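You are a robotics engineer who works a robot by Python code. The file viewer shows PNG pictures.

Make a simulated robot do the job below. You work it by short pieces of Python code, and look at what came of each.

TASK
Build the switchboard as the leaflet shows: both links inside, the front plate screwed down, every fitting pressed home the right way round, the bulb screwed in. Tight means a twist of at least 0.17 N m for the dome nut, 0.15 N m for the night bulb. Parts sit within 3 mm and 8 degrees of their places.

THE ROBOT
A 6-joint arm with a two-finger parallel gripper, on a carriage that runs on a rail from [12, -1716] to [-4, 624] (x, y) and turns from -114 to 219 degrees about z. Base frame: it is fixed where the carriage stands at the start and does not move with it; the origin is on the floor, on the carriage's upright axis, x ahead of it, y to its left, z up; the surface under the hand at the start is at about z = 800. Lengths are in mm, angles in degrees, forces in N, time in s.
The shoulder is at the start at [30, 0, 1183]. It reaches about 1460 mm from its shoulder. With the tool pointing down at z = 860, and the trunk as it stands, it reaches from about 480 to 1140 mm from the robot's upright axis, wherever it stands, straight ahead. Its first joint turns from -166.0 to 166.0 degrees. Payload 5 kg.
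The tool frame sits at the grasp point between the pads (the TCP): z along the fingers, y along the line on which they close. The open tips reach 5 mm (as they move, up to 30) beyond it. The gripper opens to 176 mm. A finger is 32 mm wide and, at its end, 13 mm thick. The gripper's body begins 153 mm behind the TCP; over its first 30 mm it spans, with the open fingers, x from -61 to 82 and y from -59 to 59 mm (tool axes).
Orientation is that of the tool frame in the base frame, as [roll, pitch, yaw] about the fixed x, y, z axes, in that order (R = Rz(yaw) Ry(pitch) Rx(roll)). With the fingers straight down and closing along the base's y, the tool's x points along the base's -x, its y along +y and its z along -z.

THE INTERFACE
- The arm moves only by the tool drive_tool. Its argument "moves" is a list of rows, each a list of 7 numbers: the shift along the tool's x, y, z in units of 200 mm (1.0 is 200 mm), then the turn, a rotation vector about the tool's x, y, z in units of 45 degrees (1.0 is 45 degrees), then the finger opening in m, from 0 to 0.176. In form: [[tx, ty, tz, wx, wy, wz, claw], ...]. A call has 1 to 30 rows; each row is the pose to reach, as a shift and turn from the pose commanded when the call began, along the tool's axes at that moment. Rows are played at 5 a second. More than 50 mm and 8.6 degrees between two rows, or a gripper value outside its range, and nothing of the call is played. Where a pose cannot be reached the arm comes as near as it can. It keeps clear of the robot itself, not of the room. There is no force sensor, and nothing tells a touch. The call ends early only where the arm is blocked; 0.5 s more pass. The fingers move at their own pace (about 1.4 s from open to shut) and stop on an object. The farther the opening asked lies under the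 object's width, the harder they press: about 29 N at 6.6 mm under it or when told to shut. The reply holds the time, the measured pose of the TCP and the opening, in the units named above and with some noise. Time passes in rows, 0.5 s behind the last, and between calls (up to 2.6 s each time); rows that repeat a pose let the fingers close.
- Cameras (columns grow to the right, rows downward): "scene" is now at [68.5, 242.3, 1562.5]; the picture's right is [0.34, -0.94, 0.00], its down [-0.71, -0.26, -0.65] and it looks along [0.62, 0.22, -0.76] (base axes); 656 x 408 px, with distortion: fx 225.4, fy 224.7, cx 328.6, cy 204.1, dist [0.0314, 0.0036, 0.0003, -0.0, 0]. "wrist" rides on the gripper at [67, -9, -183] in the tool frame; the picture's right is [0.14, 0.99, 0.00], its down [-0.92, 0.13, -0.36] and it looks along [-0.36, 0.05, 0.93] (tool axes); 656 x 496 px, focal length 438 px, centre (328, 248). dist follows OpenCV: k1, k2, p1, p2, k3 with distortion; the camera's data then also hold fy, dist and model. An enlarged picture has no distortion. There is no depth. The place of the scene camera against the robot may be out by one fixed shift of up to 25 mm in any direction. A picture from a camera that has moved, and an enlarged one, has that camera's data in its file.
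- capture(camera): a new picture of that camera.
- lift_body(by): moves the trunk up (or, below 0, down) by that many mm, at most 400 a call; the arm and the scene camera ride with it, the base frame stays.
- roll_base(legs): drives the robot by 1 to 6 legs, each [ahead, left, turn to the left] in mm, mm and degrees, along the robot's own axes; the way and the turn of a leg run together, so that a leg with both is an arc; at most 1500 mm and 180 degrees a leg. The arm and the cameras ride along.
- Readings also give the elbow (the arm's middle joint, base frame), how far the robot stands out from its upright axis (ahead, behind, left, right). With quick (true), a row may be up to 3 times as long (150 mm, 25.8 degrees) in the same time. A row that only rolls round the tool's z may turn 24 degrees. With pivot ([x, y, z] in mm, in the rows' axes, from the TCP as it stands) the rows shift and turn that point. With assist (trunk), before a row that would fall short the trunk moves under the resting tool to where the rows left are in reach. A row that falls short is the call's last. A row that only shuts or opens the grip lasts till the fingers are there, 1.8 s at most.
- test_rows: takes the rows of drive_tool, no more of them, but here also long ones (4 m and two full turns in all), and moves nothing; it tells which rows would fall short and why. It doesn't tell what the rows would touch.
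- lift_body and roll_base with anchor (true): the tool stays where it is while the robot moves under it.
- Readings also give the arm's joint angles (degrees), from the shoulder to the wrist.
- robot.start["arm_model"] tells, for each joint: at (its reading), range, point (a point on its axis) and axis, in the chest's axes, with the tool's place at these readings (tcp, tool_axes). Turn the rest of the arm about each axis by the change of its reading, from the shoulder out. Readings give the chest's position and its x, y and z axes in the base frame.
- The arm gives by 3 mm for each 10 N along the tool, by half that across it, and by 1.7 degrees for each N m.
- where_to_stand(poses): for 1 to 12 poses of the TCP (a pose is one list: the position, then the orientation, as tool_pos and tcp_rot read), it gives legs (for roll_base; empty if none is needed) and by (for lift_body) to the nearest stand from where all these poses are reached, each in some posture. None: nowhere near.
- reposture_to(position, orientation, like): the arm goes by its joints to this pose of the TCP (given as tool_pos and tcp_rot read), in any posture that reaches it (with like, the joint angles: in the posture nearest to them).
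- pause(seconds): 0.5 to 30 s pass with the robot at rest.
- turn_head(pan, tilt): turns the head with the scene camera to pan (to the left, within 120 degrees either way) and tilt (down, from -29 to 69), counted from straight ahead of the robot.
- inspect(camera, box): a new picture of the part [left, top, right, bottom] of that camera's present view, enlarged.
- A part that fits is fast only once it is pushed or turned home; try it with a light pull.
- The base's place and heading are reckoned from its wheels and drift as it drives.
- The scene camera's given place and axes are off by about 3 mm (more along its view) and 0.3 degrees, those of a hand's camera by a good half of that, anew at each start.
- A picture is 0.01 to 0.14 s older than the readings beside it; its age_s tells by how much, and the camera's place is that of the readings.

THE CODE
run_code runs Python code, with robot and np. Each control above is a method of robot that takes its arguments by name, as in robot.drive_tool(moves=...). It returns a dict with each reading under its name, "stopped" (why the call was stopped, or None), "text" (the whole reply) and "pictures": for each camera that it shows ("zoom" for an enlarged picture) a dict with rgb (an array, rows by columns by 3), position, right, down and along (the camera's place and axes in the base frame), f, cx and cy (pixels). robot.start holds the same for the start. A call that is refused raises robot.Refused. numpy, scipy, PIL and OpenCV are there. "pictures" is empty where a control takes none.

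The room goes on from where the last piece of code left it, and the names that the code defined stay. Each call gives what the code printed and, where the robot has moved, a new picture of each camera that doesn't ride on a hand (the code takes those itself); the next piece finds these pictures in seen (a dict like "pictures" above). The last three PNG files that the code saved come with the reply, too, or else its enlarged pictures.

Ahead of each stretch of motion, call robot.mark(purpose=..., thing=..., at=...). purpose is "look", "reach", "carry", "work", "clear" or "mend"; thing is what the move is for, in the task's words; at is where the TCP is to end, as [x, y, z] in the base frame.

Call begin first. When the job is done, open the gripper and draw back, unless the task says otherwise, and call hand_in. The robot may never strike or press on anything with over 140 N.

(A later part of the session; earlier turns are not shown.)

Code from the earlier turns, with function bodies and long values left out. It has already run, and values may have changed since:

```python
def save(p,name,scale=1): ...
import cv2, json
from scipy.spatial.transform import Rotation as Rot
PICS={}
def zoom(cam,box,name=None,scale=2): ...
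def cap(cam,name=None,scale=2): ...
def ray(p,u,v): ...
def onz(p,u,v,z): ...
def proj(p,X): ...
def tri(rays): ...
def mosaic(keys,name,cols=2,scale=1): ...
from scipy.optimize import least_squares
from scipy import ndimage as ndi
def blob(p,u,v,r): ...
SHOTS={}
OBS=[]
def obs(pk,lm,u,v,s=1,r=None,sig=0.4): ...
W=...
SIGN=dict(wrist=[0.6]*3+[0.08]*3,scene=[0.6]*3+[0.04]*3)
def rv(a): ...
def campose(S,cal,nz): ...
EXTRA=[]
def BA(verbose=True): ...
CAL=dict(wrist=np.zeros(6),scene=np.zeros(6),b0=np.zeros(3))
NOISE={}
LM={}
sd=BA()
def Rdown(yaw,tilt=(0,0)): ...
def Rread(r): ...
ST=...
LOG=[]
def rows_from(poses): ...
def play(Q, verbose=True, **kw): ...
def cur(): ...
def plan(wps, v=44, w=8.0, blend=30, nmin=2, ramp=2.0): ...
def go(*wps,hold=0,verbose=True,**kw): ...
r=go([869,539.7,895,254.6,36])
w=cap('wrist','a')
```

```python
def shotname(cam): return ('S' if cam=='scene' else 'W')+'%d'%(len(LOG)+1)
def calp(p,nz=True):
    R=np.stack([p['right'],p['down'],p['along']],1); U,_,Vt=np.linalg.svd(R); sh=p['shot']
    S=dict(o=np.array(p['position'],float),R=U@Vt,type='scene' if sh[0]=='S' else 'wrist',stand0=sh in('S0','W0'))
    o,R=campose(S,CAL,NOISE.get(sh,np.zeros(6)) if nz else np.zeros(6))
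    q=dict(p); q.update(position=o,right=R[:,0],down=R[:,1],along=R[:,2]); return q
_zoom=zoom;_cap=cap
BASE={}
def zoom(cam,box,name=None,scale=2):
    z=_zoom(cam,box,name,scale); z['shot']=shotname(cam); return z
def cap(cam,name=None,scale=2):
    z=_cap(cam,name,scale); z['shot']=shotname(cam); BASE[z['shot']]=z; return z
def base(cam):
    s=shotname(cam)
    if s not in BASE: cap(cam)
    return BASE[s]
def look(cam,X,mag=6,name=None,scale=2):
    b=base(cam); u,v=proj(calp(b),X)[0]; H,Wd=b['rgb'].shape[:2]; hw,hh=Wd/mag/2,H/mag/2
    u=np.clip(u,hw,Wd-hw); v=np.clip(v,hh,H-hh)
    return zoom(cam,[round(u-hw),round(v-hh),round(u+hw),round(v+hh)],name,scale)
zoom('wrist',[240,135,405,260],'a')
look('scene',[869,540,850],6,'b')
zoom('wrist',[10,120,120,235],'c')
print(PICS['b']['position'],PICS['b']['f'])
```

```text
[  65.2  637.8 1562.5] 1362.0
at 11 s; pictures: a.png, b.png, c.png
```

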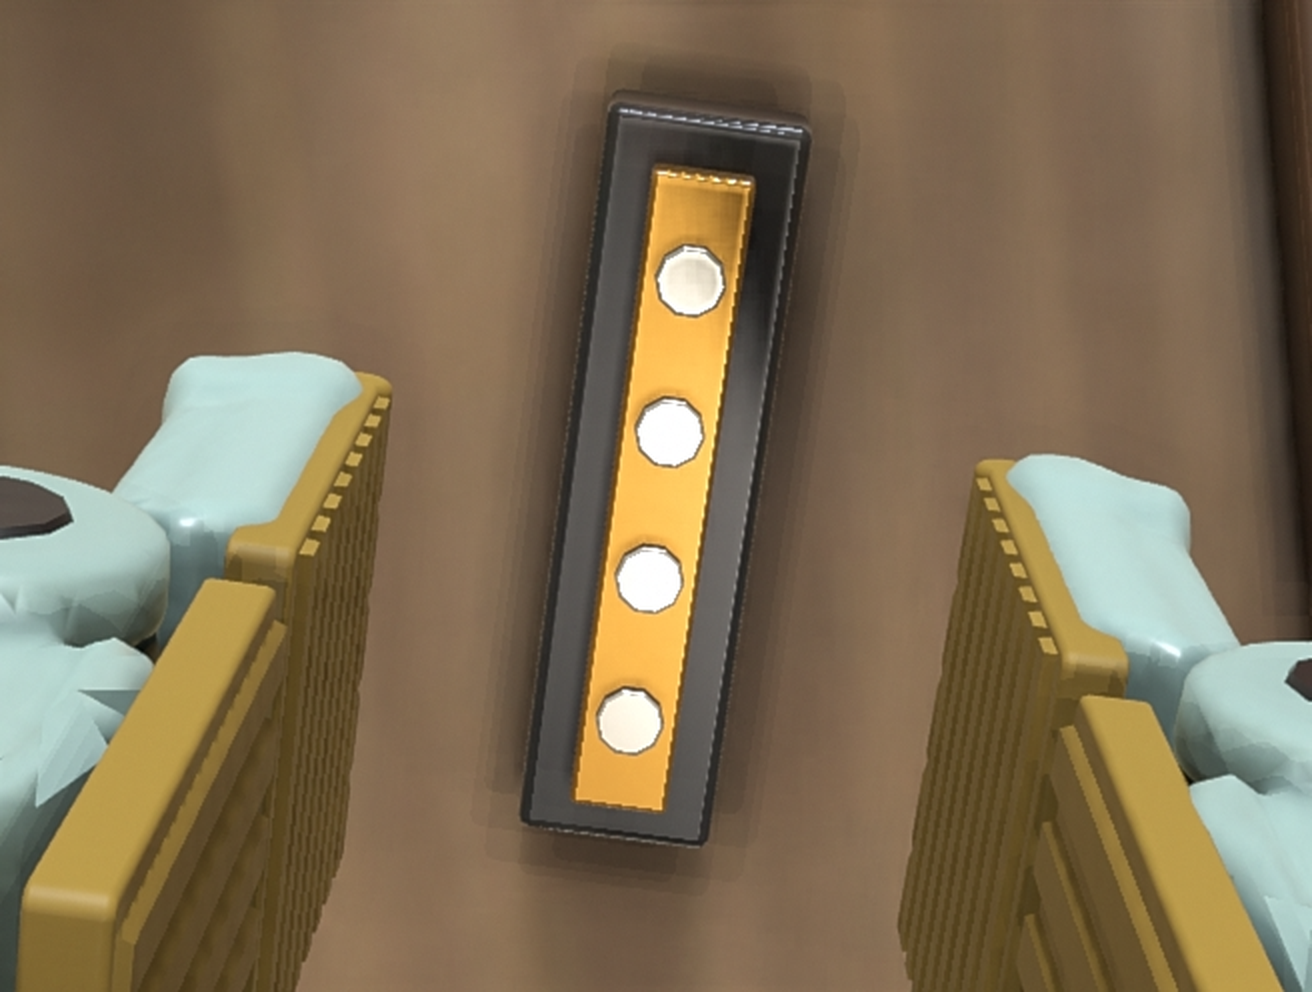

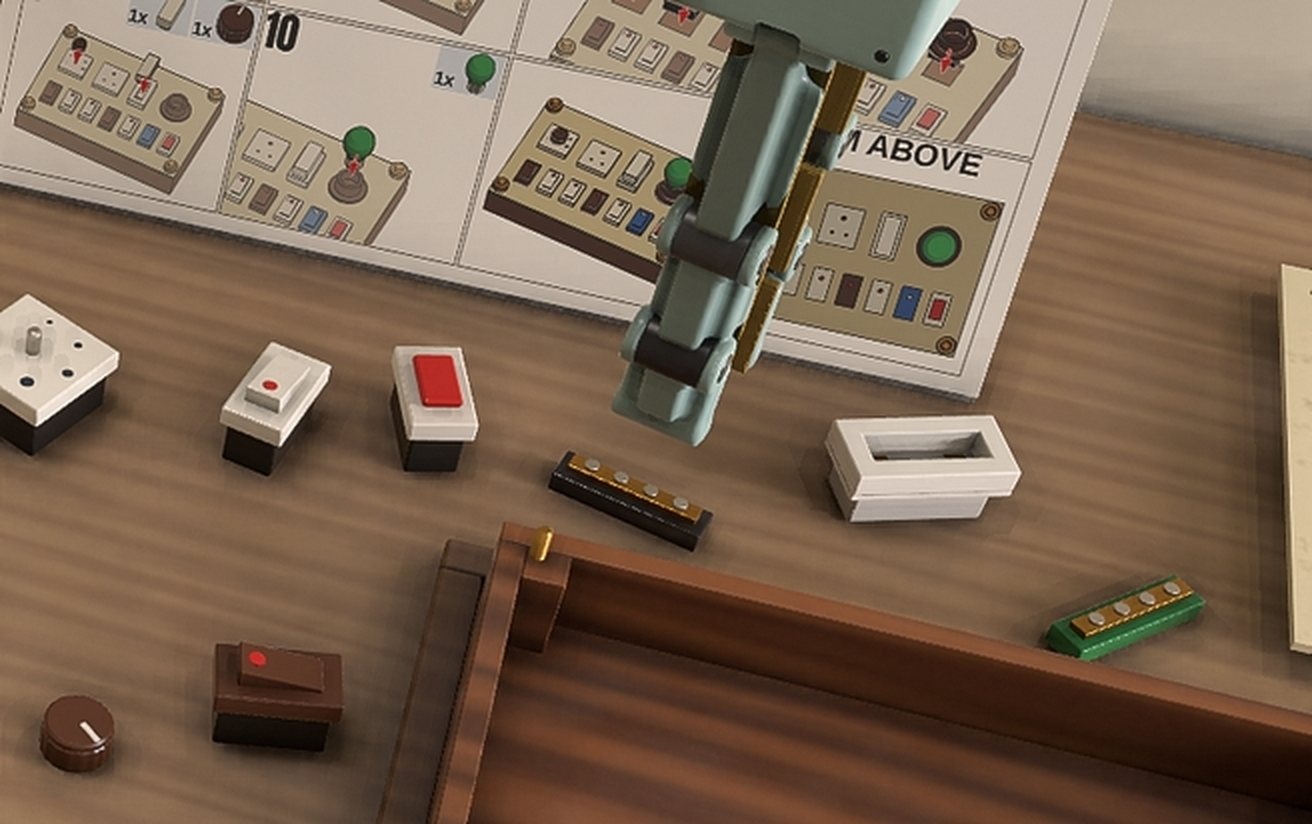

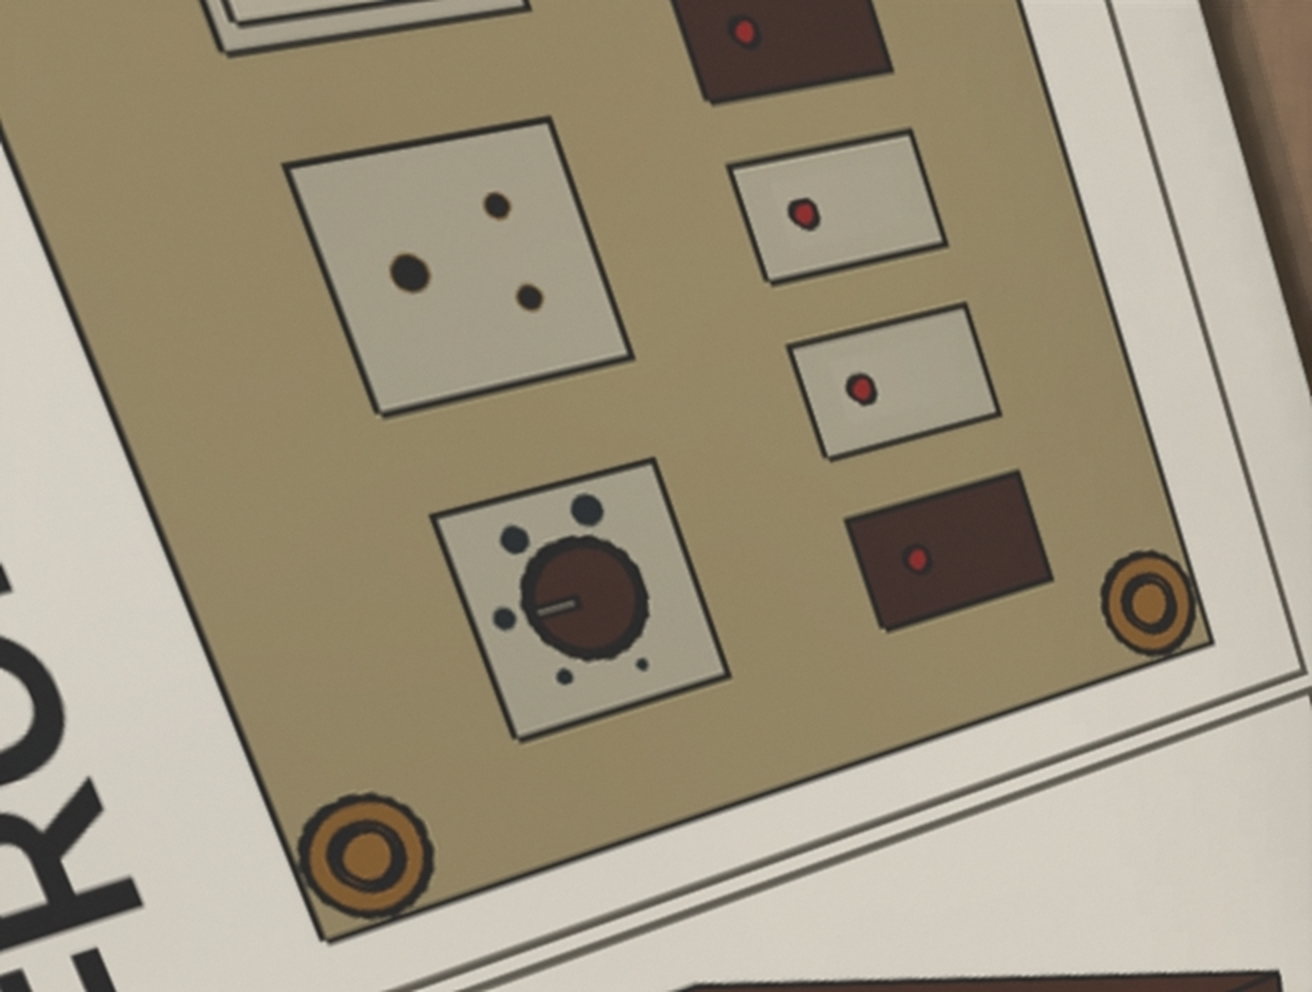

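```python
PICS['W2a']=PICS['a'];PICS['S2a']=PICS['b']
for i,(u,v) in enumerate([(629.5,722),(649,579.5),(669.5,433),(690,282)]): obs('W2a','bk%d'%i,u,v,s=2,sig=0.5)
for i,(u,v) in enumerate([(592,465),(621.5,477),(651,490),(681,502.5)]): obs('S2a','bk%d'%i,u,v,s=2,sig=0.6)
for i,(u,v) in enumerate([(1097,619),(1122,608),(1147,598),(1172,588)]): obs('S2a','gr%d'%i,u,v,s=2,sig=0.6)
DOT=dict(w1=2.5,w2=2.5,w3=2.5,br1=2.5,br2=2.5,blue=2.5,reg1=2.6,reg2=2.2,reg3=1.9,reg4=1.6,so1=3.5,so2=2.5,so3=2.5)
def auto(cam,lms,mag=6):
    b=base(cam)
    for l in lms:
        u,v=proj(calp(b),LM[l])[0]; H,Wd=b['rgb'].shape[:2]
        if not(5<u<Wd-5 and 5<v<H-5): continue
        p=look(cam,LM[l],mag); q=calp(p); u,v=proj(q,LM[l])[0]
        r=DOT[l]*p['f']/((LM[l]-q['position'])@q['along'])
        u2,v2=blob(p,u,v,r*1.8); u2,v2=blob(p,u2,v2,r)
        print(l,'shift mm %.2f %.2f'%((u2-u)/r*DOT[l],(v2-v)/r*DOT[l]))
        obs(p,l,u2,v2,sig=max(0.25,r*0.02))
auto('wrist',['w1','br2'])
obs('S2a','w1',270,385,s=2,r=3.3,sig=0.25);obs('S2a','br2',257,659,s=2,r=3.5,sig=0.25);obs('S2a','reg2',27,381,s=2,r=3,sig=0.25);obs('S2a','reg3',68,373,s=2,r=2.6,sig=0.25)
PICS['W2b']=zoom('wrist',[430,205,540,288]);PICS['W2c']=zoom('wrist',[546,60,656,143]);PICS['W2d']=zoom('wrist',[546,0,656,83]);PICS['W2e']=zoom('wrist',[310,230,420,313])
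mosaic(['W2b','W2c','W2d','W2e'],'a')
mosaic(['W1_0','W1_1','W1_2','W1_4'],'b')
```

```text
w1 shift mm -0.79 -4.36
br2 shift mm -3.31 2.90
at 11 s; pictures: a.png, b.png
```

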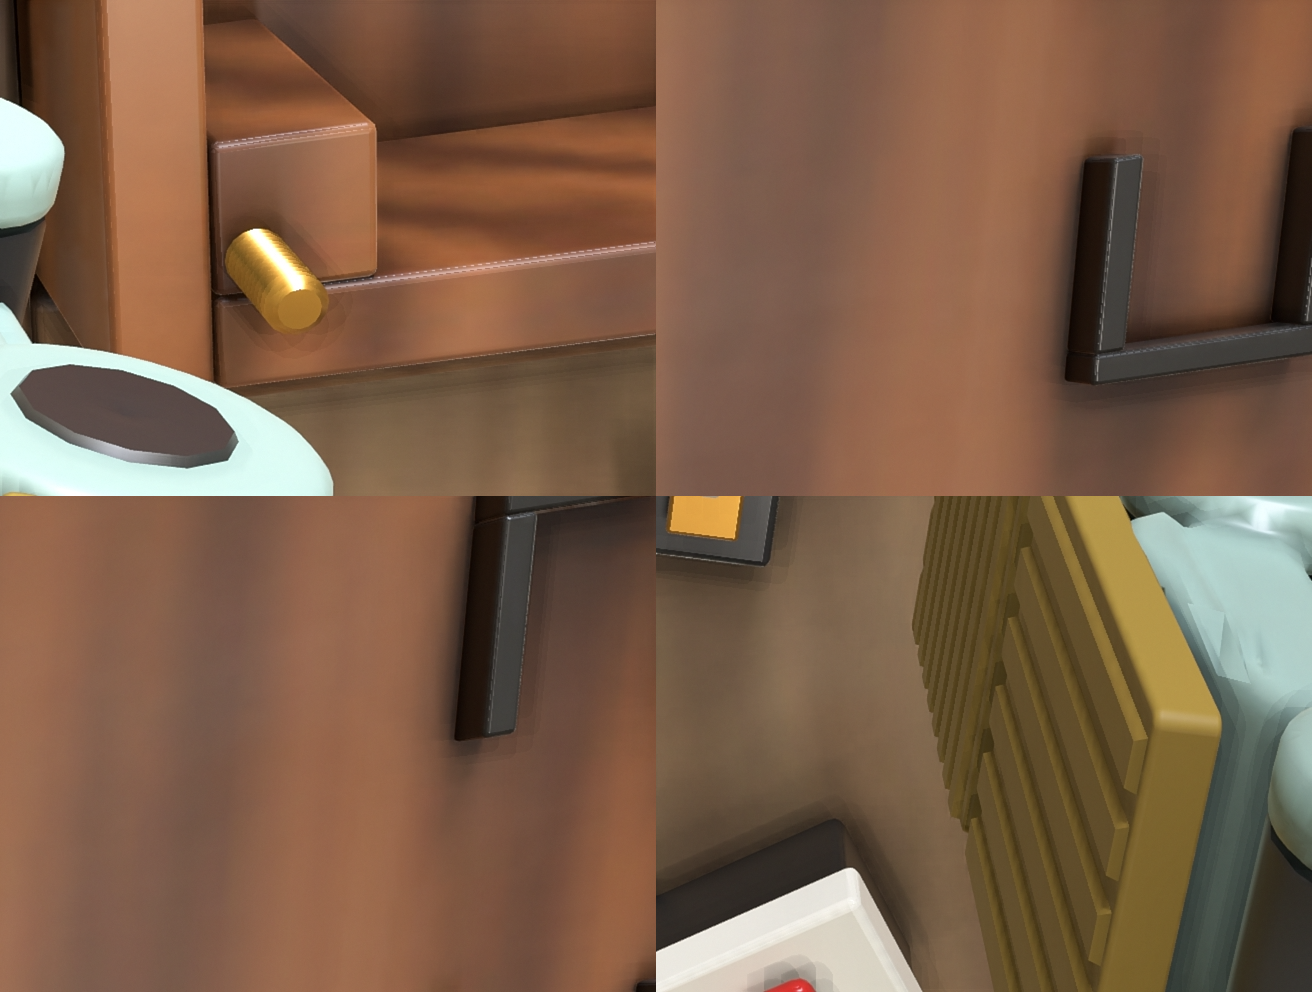

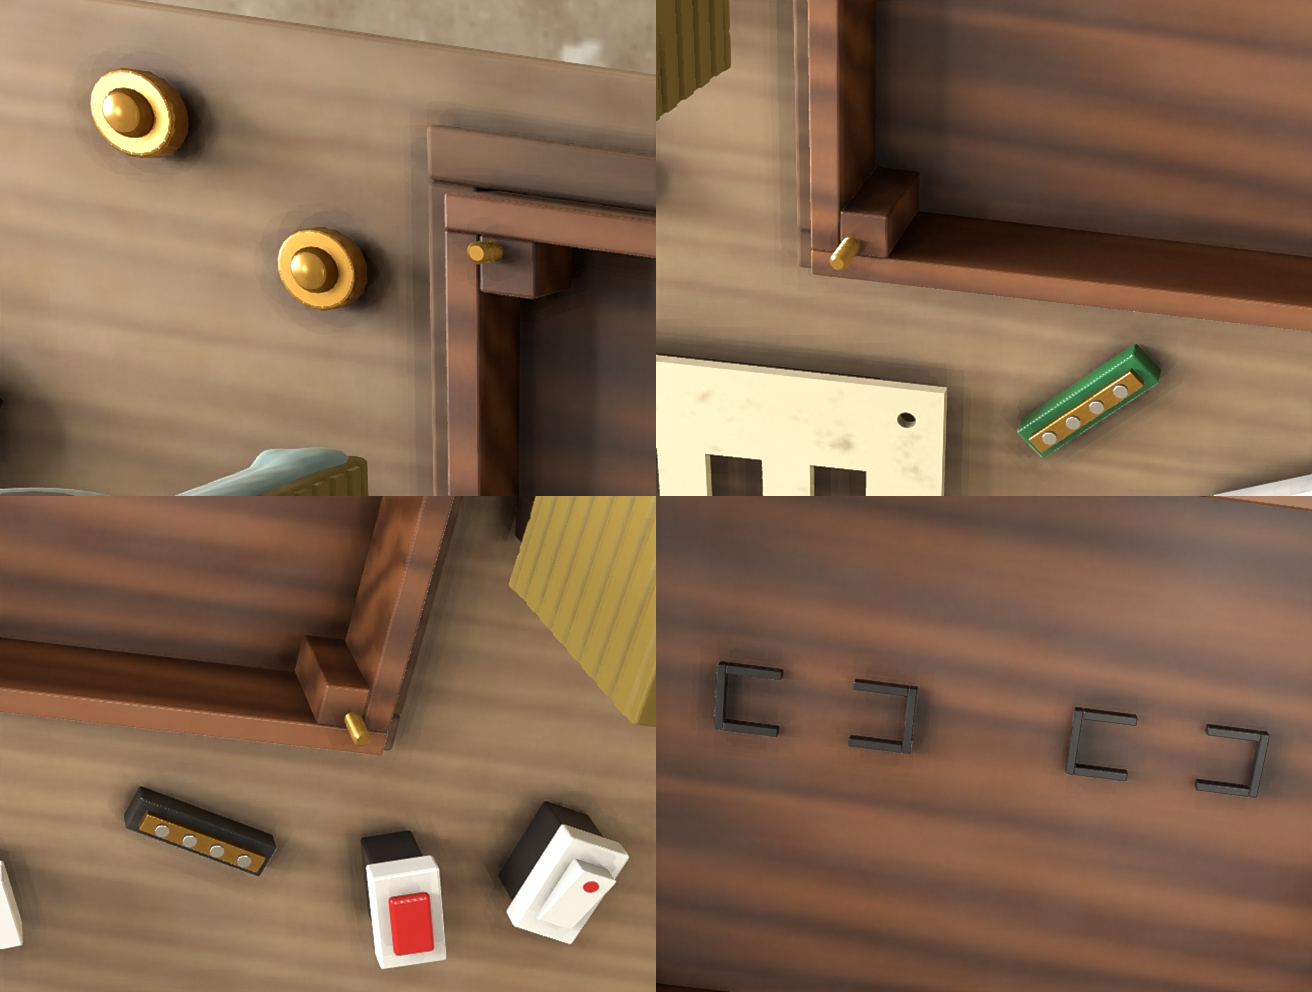

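```python
def feat(im,kind):
    im=im.astype(float)
    if kind=='red': return im[...,0]-1.0*im[...,1]-0.3*im[...,2]
    if kind=='dark': return -im.mean(2)
    if kind=='white': return im[...,0]
    if kind=='screw': return im[...,2]
def findblob(p,u,v,r,kind,search):
    F=feat(np.asarray(p['rgb']),kind); G=ndi.gaussian_filter(F,r*0.5)-ndi.gaussian_filter(F,r*1.3)
    yy,xx=np.mgrid[:F.shape[0],:F.shape[1]]+0.5
    G[np.hypot(xx-u,yy-v)>search]=-1e9; i=np.unravel_index(G.argmax(),G.shape); u,v=xx[i],yy[i]
    for it in range(3):
        d=np.hypot(xx-u,yy-v); c=np.median(F[d<=max(1,r*0.5)]); b=np.median(F[(d>r*1.2)&(d<r*1.6)])
        w=np.clip(((F-b)/(c-b)-0.3)/0.4,0,1)*(d<r*1.5); u,v=(w*xx).sum()/w.sum(),(w*yy).sum()/w.sum()
    return u,v,np.sqrt(w.sum()/np.pi)
def kind(l): return 'white' if l=='blue' else 'dark' if l[:2] in('re','so') else 'screw' if l[:2] in ('bk','gr') else 'red'
def auto(cam,lms,mag=6,search=5):
    b=base(cam)
    for l in lms:
        u,v=proj(calp(b),LM[l])[0]; H,Wd=b['rgb'].shape[:2]
        if not(5<u<Wd-5 and 5<v<H-5): print(l,'out');continue
        p=look(cam,LM[l],mag); q=calp(p); u,v=proj(q,LM[l])[0]
        k=p['f']/((LM[l]-q['position'])@q['along']); r=DOT[l]*k
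        u2,v2,r2=findblob(p,u,v,r,kind(l),search*k)
        ok=0.7<r2/r<1.25
        print(l,'shift mm %.2f %.2f r %.2f'%((u2-u)/k,(v2-v)/k,r2/k),'' if ok else 'REJECT')
        if ok: obs(p,l,u2,v2,sig=max(0.25,r*0.02))
auto('wrist',['w1','br2'])
obs('W2b','sFL',300,309,sig=0.7); obs('W1_2','sFL',362,739-496,sig=0.8); obs('W1_1','sFR',838-656,263,sig=0.8); obs('W1_0','sNR',477,252,sig=0.7)
obs('S1b','sFL',358,127,s=2,sig=0.8);obs('S1b','sFR',1030,288,s=2,sig=0.8);obs('S0b','sFL',209,72,sig=0.8);obs('S0b','sFR',523,146,sig=0.8);obs('S2a','sFL',544,533,s=2,sig=0.8)
# outer top corners of the clips (W0_4 shown at 2x)
C0={'cGRn':(103,333),'cGRf':(95,464),'cGLn':(500,385),'cGLf':(486,512),'cBRn':(816,425),'cBRf':(798,551),'cBLn':(1204,474),'cBLf':(1180,599)}
for k,a in C0.items(): obs('W0_4',k,*a,s=2,sig=0.8)
C1={'cBLf':(423,372),'cBLn':(414,412),'cBRf':(573,403),'cBRn':(571,447),'cGLf':(700,445),'cGLn':(699,489),'cGRf':(861,479),'cGRn':(863,524)}
for k,a in C1.items(): obs('S1b',k,*a,s=2,sig=1.0)
obs('W2c','cBLf',1097-656,384,sig=1)
sd=BA()
for k in sd: print(k,LM[k],sd[k])
```

```text
w1 shift mm -3.44 3.04 r 2.75 
br2 shift mm -3.38 2.87 r 3.00 
rms 0.4391011579855565
wrist [ 2.44  0.54  0.14 -0.05 -0.05  0.06] +- [1.   1.07 1.44 0.12 0.1  0.12]
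scene [12.   16.1  -4.26  0.38  0.1   0.11] +- [2.17 2.46 2.48 0.13 0.12 0.12]
b0 [-0.09 -0.04 -0.  ] +- [0.92 1.02 0.06]
S0 [ 0.25  0.01 -0.17  0.   -0.01  0.  ]
S1 [-0.19 -0.03  0.06  0.01 -0.   -0.  ]
S2 [-0.07 -0.01  0.09 -0.    0.   -0.  ]
W0 [-0.25 -0.01  1.41 -0.03 -0.01 -0.02]
W1 [ 0.51  0.17 -0.56  0.03 -0.02 -0.02]
W2 [-0.22 -0.14 -0.52 -0.02 -0.    0.02]
bad S0 sFL [-1.76 -2.52]
bk0 [875.5  559.98 812.64] [0.97 0.91 2.04]
bk1 [872.33 548.4  812.66] [0.97 0.92 2.04]
bk2 [869.14 536.83 812.68] [0.98 0.92 2.04]
bk3 [866.   525.31 812.68] [0.98 0.93 2.03]
blue [927.82 893.87 835.31] [1.62 1.3  2.32]
br1 [656.06 842.59 834.94] [1.1  1.09 2.16]
br2 [712.83 658.53 835.12] [0.81 0.83 1.91]
cBLf [691.09 520.9  811.31] [0.9  0.93 1.92]
cBLn [669.5  521.24 808.19] [1.03 1.03 2.57]
cBRf [690.4  454.6  815.33] [1.32 1.06 3.35]
cBRn [668.66 454.29 813.62] [1.11 1.06 2.69]
cGLf [692.14 401.21 810.61] [1.26 1.14 2.85]
cGLn [670.36 400.95 808.39] [1.23 1.15 3.04]
cGRf [690.46 336.52 818.  ] [1.37 1.34 3.01]
cGRn [668.63 336.11 815.97] [1.27 1.33 2.84]
gr0 [857.73 374.42 812.8 ] [1.41 1.18 2.31]
gr1 [865.95 365.89 813.23] [1.45 1.2  2.32]
gr2 [874.47 357.31 813.1 ] [1.5  1.22 2.35]
gr3 [882.82 348.75 813.24] [1.54 1.24 2.37]
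pFL [1069.96  296.6   819.48] [2.63 1.51 2.81]
pFR [1071.92    4.9   819.49] [3.06 2.37 3.17]
pNL [876.9  295.39 819.79] [1.6  1.37 2.4 ]
pNR [880.45   3.29 818.78] [2.39 2.24 2.91]
reg1 [834.57 790.54 828.5 ] [1.24 1.02 2.16]
reg2 [829.54 774.63 828.13] [1.16 0.95 2.12]
reg3 [839.56 761.01 828.24] [1.17 0.94 2.12]
reg4 [856.61 761.4  828.33] [0.99 0.96 2.04]
reg5 [865.92 775.52 828.41] [1.12 1.13 2.15]
sFL [787.41 574.7  856.21] [0.84 0.85 1.87]
sFR [789.89 282.5  856.06] [1.51 1.41 2.42]
sNL [595.38 573.24 855.99] [0.86 0.97 2.04]
sNR [597.41 281.3  855.88] [1.16 1.38 2.07]
so1 [593.08 796.96 827.69] [1.06 1.04 2.13]
so2 [568.97 797.46 827.74] [1.08 1.05 2.14]
so3 [576.4  779.6  827.67] [1.06 1.02 2.11]
w1 [852.14 684.57 835.18] [0.9  0.86 1.96]
w2 [588.25 861.24 834.56] [1.13 1.15 2.2 ]
w3 [595.83 648.53 834.16] [0.84 0.91 1.91]
at 11 s; pictures: 061_zoom.png, 062_zoom.png
```

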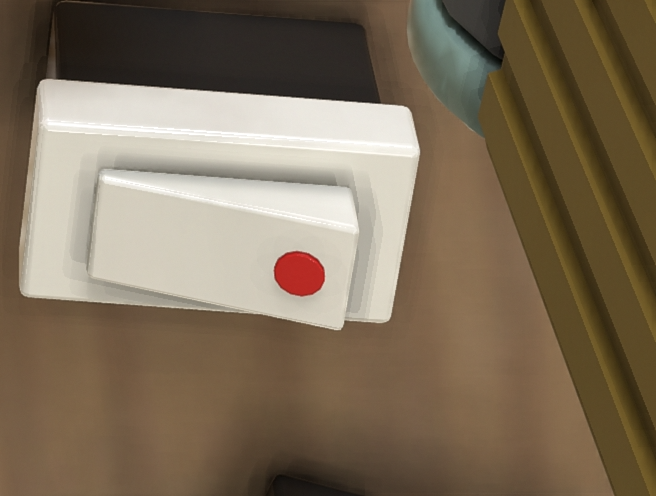

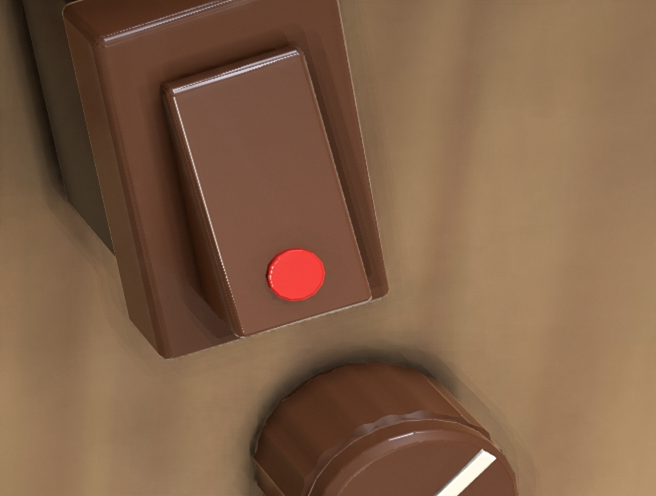

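```python
def orth(R):
    U,_,Vt=np.linalg.svd(R); return U@Vt
def Rp(p): return orth(np.stack([p['right'],p['down'],p['along']],1))
CMDS={'W1':(np.array([623.8,423.4,1053.6]),Rot.from_euler('xyz',[179.93,0,-179.92],degrees=True).as_matrix()),'W2':(ST['p'].copy(),ST['R'].copy())}
ms=[CMDS['W1'][1].T@Rp(PICS['W1_0']),CMDS['W2'][1].T@Rp(PICS['W2a']),Rdown(180).T@Rp(PICS['W0_0'])]
RM0=orth(sum(ms)); M0=np.array([67.3,-9.4,-183.]); print(RM0*100,[np.degrees(Rot.from_matrix(RM0.T@m).as_rotvec()) for m in ms])
def shotS(p):
    sh=p['shot']
    if sh in CMDS:
        pp,RR=CMDS[sh]; return dict(o=pp+RR@M0,R=RR@RM0,type='wrist',stand0=False)
    return dict(o=np.array(p['position'],float),R=Rp(p),type='scene' if sh[0]=='S' else 'wrist',stand0=sh in('S0','W0'))
def zoom(cam,box,name=None,scale=2):
    z=_zoom(cam,box,name,scale); z['shot']=shotname(cam)
    if cam=='wrist': CMDS[z['shot']]=(ST['p'].copy(),ST['R'].copy())
    return z
def cap(cam,name=None,scale=2):
    z=_cap(cam,name,scale); z['shot']=shotname(cam); BASE[z['shot']]=z
    if cam=='wrist': CMDS[z['shot']]=(ST['p'].copy(),ST['R'].copy())
    return z
def calp(p,nz=True):
    o,R=campose(shotS(p),CAL,NOISE.get(p['shot'],np.zeros(6)) if nz else np.zeros(6))
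    q=dict(p); q.update(position=o,right=R[:,0],down=R[:,1],along=R[:,2]); return q
def toolp(p):
    m=CAL['wrist']; R=RM0@rv(m[3:]); q=dict(p); q.update(position=M0+RM0@m[:3],right=R[:,0],down=R[:,1],along=R[:,2]); return q
def obs(pk,lm,u,v,s=1,r=None,sig=0.4):
    p=PICS[pk] if isinstance(pk,str) else pk; u/=s; v/=s
    if r: u,v=blob(p,u,v,r)
    sh=p['shot']; SHOTS[sh]=shotS(p)
    OBS[:]=[o for o in OBS if not(o[0]==sh and o[1]==lm)]
    OBS.append((sh,lm,(u-p['cx'])/p['f'],(v-p['cy'])/p['f'],sig/p['f']))
SHOTS['W1']=shotS(PICS['W1_0']);SHOTS['W2']=shotS(PICS['W2a'])
for nm,gap,L in [('176',176,[('W1_3',271,409,1,1),('W1_2',510,89,-1,1),('W1_0',366,458,1,-1),('W1_1',75,68,-1,-1)]),('36',36,[('W2a',488,233.5,1,1),('W2e',256,132,-1,1),('W2a',195.7,193,1,-1),('W2a',171,431,-1,-1)])]:
    for zt in ([3,5,7] if gap==176 else [24,27,30]):
        print(nm,zt,[onz(toolp(PICS[k]),u,v,zt)[:2] for k,u,v,sx,sy in L])
print(CAL['wrist'],toolp(PICS['W2a'])['position'])
ims=[]
for k,u,v in [('W1_3',271,409),('W1_2',510,89),('W1_0',366,458),('W1_1',75,68),('W2a',488,233.5),('W2e',256,132),('W2a',195.7,193),('W2a',171,431)]:
    im=np.asarray(PICS[k]['rgb']).astype(np.uint8); M=np.array([[8,0,160-8*(u-0.5)],[0,8,160-8*(v-0.5)]],float)
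    c=cv2.warpAffine(im,M,(320,320),flags=cv2.INTER_CUBIC); cv2.drawMarker(c,(160,160),(255,0,0),cv2.MARKER_CROSS,10,1); ims.append(c)
mosaic(ims,'a',4)
```

```text
[[ 13.84 -92.28 -35.96]
 [ 99.04  12.93   4.94]
 [  0.09 -36.3   93.18]] [array([ 0.06, -0.11, -0.03]), array([-0.09,  0.09,  0.  ]), array([0.03, 0.02, 0.03])]
176 3 [array([16.93, 86.87]), array([-14.64,  86.83]), array([ 16.91, -88.9 ]), array([-15.04, -88.83])]
176 5 [array([16.39, 87.88]), array([-15.52,  87.84]), array([ 16.37, -89.78]), array([-15.92, -89.71])]
176 7 [array([15.85, 88.89]), array([-16.4 ,  88.84]), array([ 15.83, -90.66]), array([-16.8 , -90.59])]
36 24 [array([17.14, 16.73]), array([-13.51,  16.77]), array([ 17.22, -19.13]), array([-13.85, -19.01])]
36 27 [array([16.41, 17.07]), array([-14.67,  17.11]), array([ 16.5 , -19.31]), array([-15.02, -19.18])]
36 30 [array([15.69, 17.41]), array([-15.84,  17.45]), array([ 15.78, -19.48]), array([-16.19, -19.36])]
[ 2.44  0.54  0.14 -0.05 -0.05  0.06] [  67.09   -6.91 -183.07]
at 11 s; pictures: a.png
```

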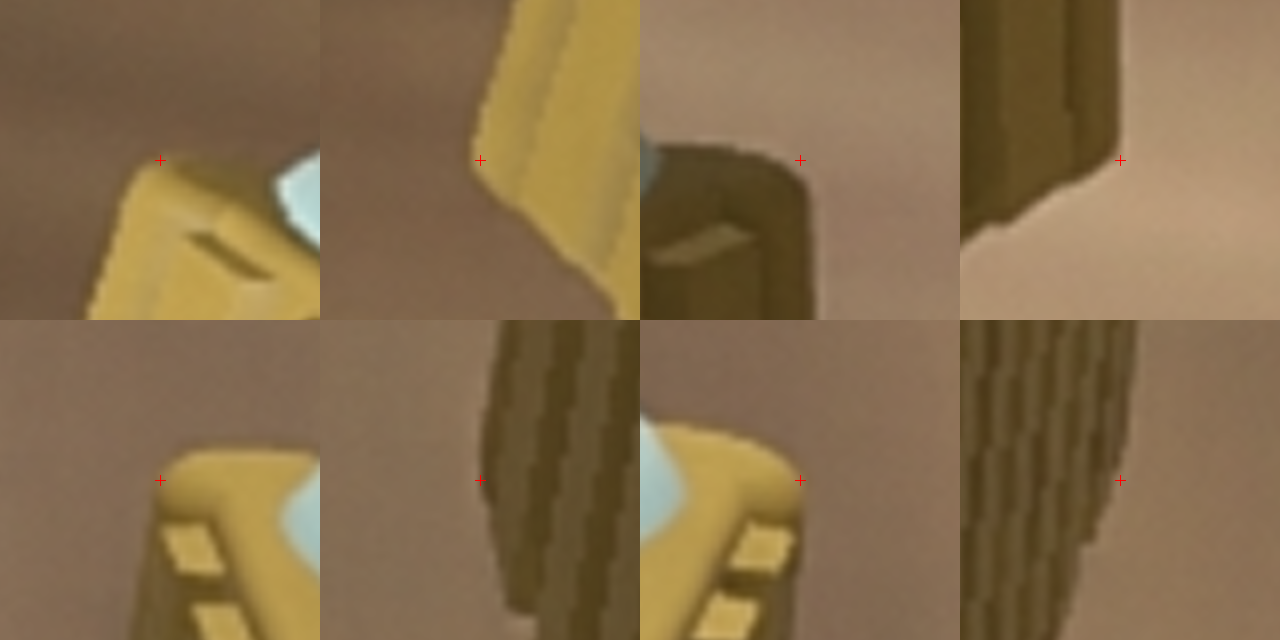

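```python
FING=[]
for gap,L in [(176,[('W1_3',270,409,1,1),('W1_2',509,89,-1,1),('W1_0',366,458,1,-1),('W1_1',75,68,-1,-1)]),(36,[('W2a',488,233.5,1,1),('W2e',256,132,-1,1),('W2a',195.7,193,1,-1),('W2a',171,431,-1,-1)])]:
    for k,u,v,sx,sy in L:
        p=PICS[k]; FING.append((gap,sx,sy,(u-p['cx'])/p['f'],(v-p['cy'])/p['f'],1.2/p['f']))
CAL['fing']=np.array([15.8,0.4,4.8,29.3])
SIGN['wrist']=[0.35]*3+[0.06]*3; SIGN['scene']=[0.3]*3+[0.03]*3
def BA(verbose=True,last=6):
    shots=sorted({o[0] for o in OBS},key=lambda s:(int(s[1:]),s[0])); cnt={}
    for o in OBS: cnt[o[1]]=cnt.get(o[1],0)+1
    lms=sorted(k for k in cnt if cnt[k]>=2 or k in LM); ob=[o for o in OBS if o[1] in lms]
    for l in lms:
        if l not in LM:
            rr=[]
            for o in ob:
                if o[1]==l:
                    oo,R=campose(SHOTS[o[0]],CAL,NOISE.get(o[0],np.zeros(6))); d=R@[o[2],o[3],1]; rr.append((oo,d/np.linalg.norm(d)))
            LM[l]=tri(rr)[0]; LM[l][2]=np.clip(LM[l][2],780,950)
    L0=np.array([LM[l] for l in lms])
    x0=np.concatenate([CAL['wrist'],CAL['scene'],CAL['b0'],CAL['fing']]+[NOISE.get(s,np.zeros(6)) for s in shots]+[L0.ravel()])
    si=np.array([shots.index(o[0]) for o in ob]); li=np.array([lms.index(o[1]) for o in ob]); xy=np.array([o[2:4] for o in ob]); sg=np.array([o[4] for o in ob])
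    ns=len(shots); sn=np.array([np.array(SIGN[SHOTS[s]['type']])*(4 if s=='W0' else SHOTS[s].get('loose',1)) for s in shots]); F=np.array(FING)
    So=np.array([SHOTS[s]['o'] for s in shots]);SR=np.array([SHOTS[s]['R'] for s in shots]);isw=np.array([SHOTS[s]['type']=='wrist' for s in shots]);s0=np.array([SHOTS[s]['stand0'] for s in shots])
    def un(x): return dict(wrist=x[:6],scene=x[6:12],b0=x[12:15],fing=x[15:19]),x[19:19+6*ns].reshape(-1,6),x[19+6*ns:].reshape(-1,3)
    def f(x):
        cal,nz,L=un(x); m=np.where(isw[:,None],cal['wrist'],cal['scene'])
        O=So+np.einsum('nij,nj->ni',SR,m[:,:3])+nz[:,:3]; R=rv(nz[:,3:])@SR@rv(m[:,3:])
        Rb=rv([0,0,cal['b0'][2]]); O[s0]=O[s0]@Rb.T+[cal['b0'][0],cal['b0'][1],0]; R[s0]=Rb@R[s0]
        c=np.einsum('nij,ni->nj',R[si],L[li]-O[si]); e=(c[:,:2]/c[:,2:]-xy)/sg[:,None]
        fg=cal['fing']; X=np.stack([F[:,1]*fg[0],F[:,2]*(F[:,0]/2+fg[1]),np.where(F[:,0]>100,fg[2],fg[3])],1)
        c=(X-M0-RM0@cal['wrist'][:3])@(RM0@rv(cal['wrist'][3:])); ef=(c[:,:2]/c[:,2:]-F[:,3:5])/F[:,5:]
        Ld=dict(zip(lms,L)); ex=[np.atleast_1d(g(Ld)) for g in EXTRA]
        return np.concatenate([e.ravel(),ef.ravel(),cal['wrist']/([2]*3+[0.2]*3),cal['scene']/([15]*3+[0.3]*3),cal['b0']/[4,6,0.3],(fg-[15.8,0.4,4.8,29.3])/[0.3,0.3,0.5,1],(nz/sn).ravel(),((L-L0)/20).ravel()]+ex)
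    s=least_squares(f,x0,loss='soft_l1',f_scale=2.5,x_scale='jac',xtol=1e-7,ftol=1e-6)
    cal,nz,L=un(s.x); CAL.update(cal); NOISE.update(dict(zip(shots,nz))); LM.update(dict(zip(lms,L)))
    sd=np.sqrt(np.diag(np.linalg.inv(s.jac.T@s.jac))); sc,snz,sL=un(sd)
    e=s.fun[:2*len(ob)].reshape(-1,2)
    if verbose:
        print('rms',np.sqrt((e**2).mean()))
        for k in cal: print(k,cal[k],'+-',sc[k])
        for i,k in list(enumerate(shots))[-last:]: print(k,nz[i])
        for i,o in enumerate(ob):
            if np.abs(e[i]).max()>3: print('bad',o[0],o[1],e[i])
    return dict(zip(lms,sL))
def samez(names,sig): return lambda L:(lambda z:(z-z.mean())/sig)(np.array([L[n][2] for n in names]))
EXTRA[:]=[samez(['sFL','sFR','sNL','sNR'],0.3),samez(['pFL','pFR','pNL','pNR'],0.3),samez(['w1','w2','w3','br1','br2','blue'],0.3),samez(list(C0),0.1),samez(['bk0','bk1','bk2','bk3','gr0','gr1','gr2','gr3'],0.2)]
sd=BA()
for k in sd: print(k,LM[k],sd[k])
q=calp(PICS['W2a'])
for z in (808,810): print([onz(q,u/2,v/2,z) for u,v in [(607,103),(811,128),(708,847),(520,824)]])
PICS['S2b']=look('scene',LM['bk1'],14,'a'); PICS['S2c']=look('scene',[680,488,810],12,'b')
```

```text
rms 0.5540535460243086
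wrist [ 3.61  1.58  1.06  0.13 -0.11  0.1 ] +- [0.34 0.38 0.52 0.09 0.08 0.05]
scene [10.77 14.49 -4.04  0.23  0.09  0.17] +- [1.25 1.31 1.41 0.08 0.07 0.07]
b0 [ 0.3  -0.43  0.02] +- [0.83 1.   0.05]
fing [15.8   0.3   4.82 28.94] +- [0.07 0.09 0.44 0.55]
S0 [ 0.04 -0.01 -0.06  0.    0.   -0.  ]
W0 [-0.96  0.1   1.75 -0.    0.03  0.  ]
S1 [-0.05  0.01  0.04  0.   -0.   -0.  ]
W1 [ 0.    0.16 -0.22 -0.02  0.05  0.02]
S2 [ 0.   -0.01  0.02 -0.   -0.   -0.  ]
W2 [ 0.07 -0.18  0.14  0.02 -0.01 -0.  ]
bad S1 cBRf [0.53 3.57]
bad S1 cGRf [-0.08  3.17]
bk0 [874.72 561.01 811.12] [0.45 0.44 0.96]
bk1 [871.53 549.43 811.14] [0.45 0.43 0.96]
bk2 [868.31 537.85 811.16] [0.44 0.42 0.95]
bk3 [865.15 526.32 811.18] [0.44 0.41 0.95]
blue [927.29 894.96 833.56] [0.88 0.92 0.93]
br1 [655.68 843.99 833.61] [0.63 0.82 0.92]
br2 [712.33 659.69 833.67] [0.45 0.51 0.86]
cBLf [690.32 522.1  810.39] [0.47 0.41 0.87]
cBLn [667.79 521.7  810.39] [0.5  0.48 0.88]
cBRf [690.85 455.87 810.41] [0.52 0.46 0.88]
cBRn [668.48 455.47 810.41] [0.51 0.46 0.88]
cGLf [691.04 402.27 810.4 ] [0.53 0.47 0.88]
cGLn [668.69 402.15 810.4 ] [0.53 0.47 0.88]
cGRf [691.83 336.06 810.41] [0.57 0.52 0.88]
cGRn [669.11 336.09 810.41] [0.55 0.53 0.88]
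gr0 [857.01 375.35 811.16] [0.56 0.45 0.97]
gr1 [865.54 366.76 811.17] [0.57 0.45 0.97]
gr2 [873.95 358.19 811.17] [0.59 0.47 0.97]
gr3 [882.4  349.59 811.17] [0.6  0.47 0.97]
pFL [1068.85  297.44  817.57] [1.46 0.71 1.29]
pFR [1070.68    5.71  817.57] [1.56 1.1  1.3 ]
pNL [876.58 296.13 817.62] [0.9  0.56 1.27]
pNR [879.03   4.29 817.55] [1.25 1.06 1.29]
reg1 [834.02 791.68 826.92] [0.93 0.79 1.16]
reg2 [829.   775.78 826.55] [0.84 0.71 1.1 ]
reg3 [839.02 762.14 826.63] [0.84 0.69 1.1 ]
reg4 [855.94 762.49 826.8 ] [0.61 0.72 1.01]
reg5 [865.24 776.6  826.86] [0.8  0.93 1.2 ]
sFL [786.6  575.87 855.14] [0.39 0.43 0.82]
sFR [788.94 283.53 855.07] [0.65 0.54 0.9 ]
sNL [594.7  574.47 855.1 ] [0.42 0.49 0.89]
sNR [596.64 282.2  855.09] [0.49 0.55 0.89]
so1 [592.5  798.28 826.69] [0.73 0.79 1.09]
so2 [568.38 798.81 826.81] [0.73 0.8  1.09]
so3 [575.81 780.93 826.71] [0.72 0.77 1.08]
w1 [851.56 685.67 833.55] [0.47 0.56 0.89]
w2 [587.72 862.61 833.57] [0.65 0.87 0.92]
w3 [595.06 649.74 833.42] [0.45 0.55 0.87]
[array([869.71, 512.49, 808.  ]), array([854.48, 516.42, 808.  ]), array([870.01, 573.65, 808.  ]), array([885.13, 569.6 , 808.  ])]
[array([869.62, 512.21, 810.  ]), array([854.5 , 516.11, 810.  ]), array([869.91, 572.91, 810.  ]), array([884.92, 568.9 , 810.  ])]
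at 11 s; pictures: a.png, b.png
```

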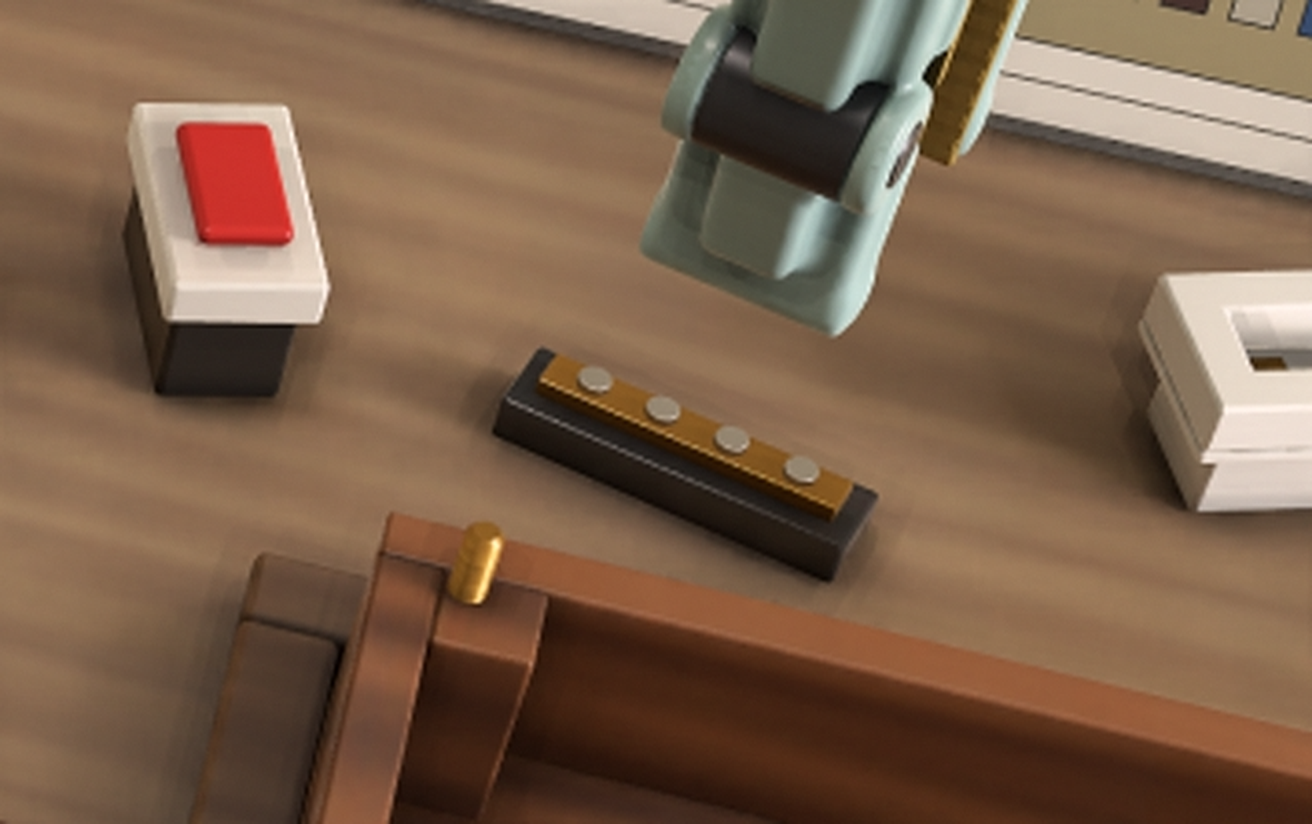

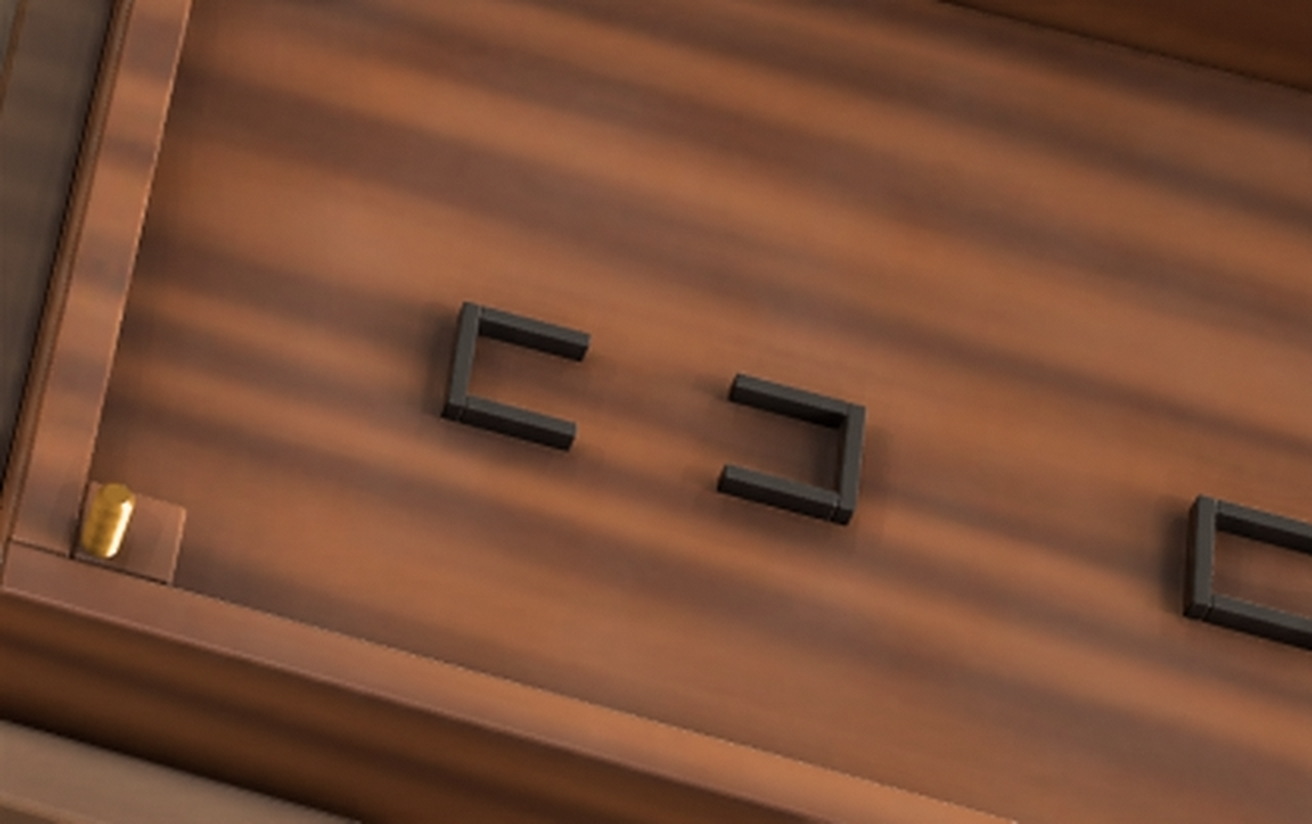

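```python
def R_(k,u,v,s=2): return ray(calp(PICS[k] if isinstance(k,str) else k),u/s,v/s)
def Z_(k,u,v,z,s=2): return onz(calp(PICS[k] if isinstance(k,str) else k),u/s,v/s,z)
def zat(k,u,v,xy,s=2):
    o,d=R_(k,u,v,s); t=((np.array(xy[:2])-o[:2])@d[:2])/(d[:2]@d[:2]); X=o+t*d; return X[2],np.linalg.norm(X[:2]-xy[:2])
A,e=tri([R_('W2a',811,128),R_('S2b',838,545)]);print(A,e,zat('S2b',830,580,A))
B,e=tri([R_('W2a',708,847),R_('S2b',503,398)]);print(B,e,zat('S2b',493,434,B))
print('clip',[Z_('S2c',u,v,810.4) for u,v in [(464,302),(444,400),(865,407),(854,508)]],zat('S2c',847,526,Z_('S2c',854,508,810.4)),zat('S2c',441,416,Z_('S2c',444,400,810.4)))
print('box top',tri([R_('W2b',216,389,1),R_('S2b',391,513)]),tri([R_('W2b',377,124,1),R_('S2b',532,662)]))
for k in C0: print(k,Z_('W0_4',*C0[k],810.4))
print([Z_('W2c',u-656,v,810.4,1) for u,v in [(1097,384),(1100,352),(1124,348),(1141,156),(1117,158),(1305,322)]])
```

```text
[854.66 517.38 806.47] [0.7367367708971018, 0.7367367708971507] (np.float64(798.7873294547845), np.float64(0.10062028387204136))
[870.13 574.3  806.65] [0.15696975831040824, 0.15696975831067947] (np.float64(798.3573466089509), np.float64(0.12054705516795829))
clip [array([690.41, 522.28, 810.4 ]), array([668.33, 522.68, 810.4 ]), array([690.99, 455.89, 810.4 ]), array([669.13, 455.77, 810.4 ])] (np.float64(805.476180847916), np.float64(0.34780030716455185)) (np.float64(806.1867374593459), np.float64(0.5518832623619021))
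box top (array([792.88, 588.14, 848.13]), [1.667699038852986, 1.667699038852835]) (array([775.34, 563.78, 842.6 ]), [0.25433656849204656, 0.25433656849217895])
cGRn [669.01 336.15 810.4 ]
cGRf [691.69 336.03 810.4 ]
cGLn [668.81 402.23 810.4 ]
cGLf [691.08 402.27 810.4 ]
cBRn [668.4  455.47 810.4 ]
cBRf [690.71 455.78 810.4 ]
cBLn [667.88 521.64 810.4 ]
cBLf [690.29 522.1  810.4 ]
[array([690.33, 522.11, 810.4 ]), array([690.36, 519.03, 810.4 ]), array([688.07, 518.95, 810.4 ]), array([688.4 , 501.05, 810.4 ]), array([690.66, 500.93, 810.4 ]), array([670.78, 518.78, 810.4 ])]
at 11 s; pictures: none, as the robot has not moved
```

```python
def onx(p,u,v,x):
    o,d=ray(p,u,v); return o+d*(x-o[0])/d[0]
q=toolp(BASE['W2'])
for u,v in [(430,523),(140,872),(864,580),(1108,982),(503,490),(548,420),(790,535),(757,450)]: print((u,v),onx(q,u/2,v/2,15.8))
for u,v in [(391,484),(902,548),(468,397),(829,445)]: print('hub',[onx(q,u/2,v/2,x) for x in (17,19,21)])
# open hand in the scene picture S0c / S1c : hubs
def scene_tool(k,u,v,x,pp,RR):
    o,d=R_(k,u,v); o=RR.T@(o-pp); d=RR.T@d; return o+d*(x-o[0])/d[0]
for u,v in [(833,275),(694,427),(775,250),(668,35)]: print('open',[scene_tool('S1c',u,v,x,*CMDS['W1']) for x in (16,19)])
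```

```text
(430, 523) [ 15.8  -29.9  -72.95]
(140, 872) [  15.8   -34.51 -135.91]
(864, 580) [ 15.8   30.13 -73.74]
(1108, 982) [  15.8    33.87 -136.6 ]
(503, 490) [ 15.8  -22.5  -57.63]
(548, 420) [ 15.8  -20.22 -18.4 ]
(790, 535) [ 15.8   21.55 -60.95]
(757, 450) [ 15.8   20.87 -19.97]
hub [array([ 17.  , -37.79, -63.84]), array([ 19.  , -36.47, -68.69]), array([ 21.  , -35.16, -73.54])]
hub [array([ 17.  ,  37.97, -63.36]), array([ 19.  ,  36.19, -68.23]), array([ 21.  ,  34.42, -73.1 ])]
hub [array([ 17.  , -36.72, -14.01]), array([ 19.  , -35.45, -20.9 ]), array([ 21.  , -34.18, -27.79])]
hub [array([ 17.  ,  36.02, -14.04]), array([ 19.  ,  34.32, -20.93]), array([ 21.  ,  32.63, -27.81])]
open [array([  16.  , -107.35,  -89.76]), array([  19.  , -105.68,  -92.  ])]
open [array([  16.  , -106.15,  -39.49]), array([  19.  , -104.48,  -42.01])]
open [array([ 16.  , -94.27, -93.02]), array([ 19.  , -92.66, -95.25])]
open [array([  16.  ,  -48.74, -140.58]), array([  19.  ,  -47.38, -142.55])]
at 11 s; pictures: none, as the robot has not moved
```

```python
def tip(g): return 29.7-94.4+np.sqrt(94.4**2-((g-48)/2)**2)
def grip(g,hold=0):
    q=cur(); q[4]=g; return play([q]*(1+hold))
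go([869.9,543.65,850,254.58,32],[869.9,543.65,830.7,254.58,30])
r=grip(8)
print(r['text'])
cap('wrist','a'); PICS['W4a']=zoom('wrist',[240,130,405,290],'b'); PICS['S4a']=look('scene',[870,543,812],12,'c')
```

```text
t 12.6 cmd [869.9  543.65 830.7  254.58  30.  ] err [0.2  1.15 1.1 ] rot [ 0.1  -0.03  0.02] gap 30.3 j7 -64.8 
t 13.4 cmd [869.9  543.65 830.7  254.58   8.  ] err [0.8  0.25 0.  ] rot [ 0.07 -0.12  0.02] gap 6.7 j7 -64.8 
clock: 13.4
tool_pos: [870.7, 543.9, 830.7]
tcp_rot: [-179.9, 0.1, -105.4]
finger_gap: 6.7
joint angles: [-9.8, 54.1, 0.0, 91.5, 0.2, 34.4, -64.8]
elbow: [571.2, 487.9, 1522.4]
joints allow a turn about the tool's z of: [230.0, -100.0]
trunk travel left (down, up): [-150.0, 200.0]
robot x, y, heading: [-2.4, 391.6, 0.0]
stands out: [941.0, 247.0, 459.0, 2342.0]
chest position: [-2.6, 394.8, 1183.8]
chest axes: [[1.0, 0.0015, 0.0], [-0.0015, 1.0, 0.0], [0.0, 0.0, 1.0]]
head pan, tilt: [20.1, 49.1]
at 13 s; pictures: scene, a.png, b.png, c.png
```

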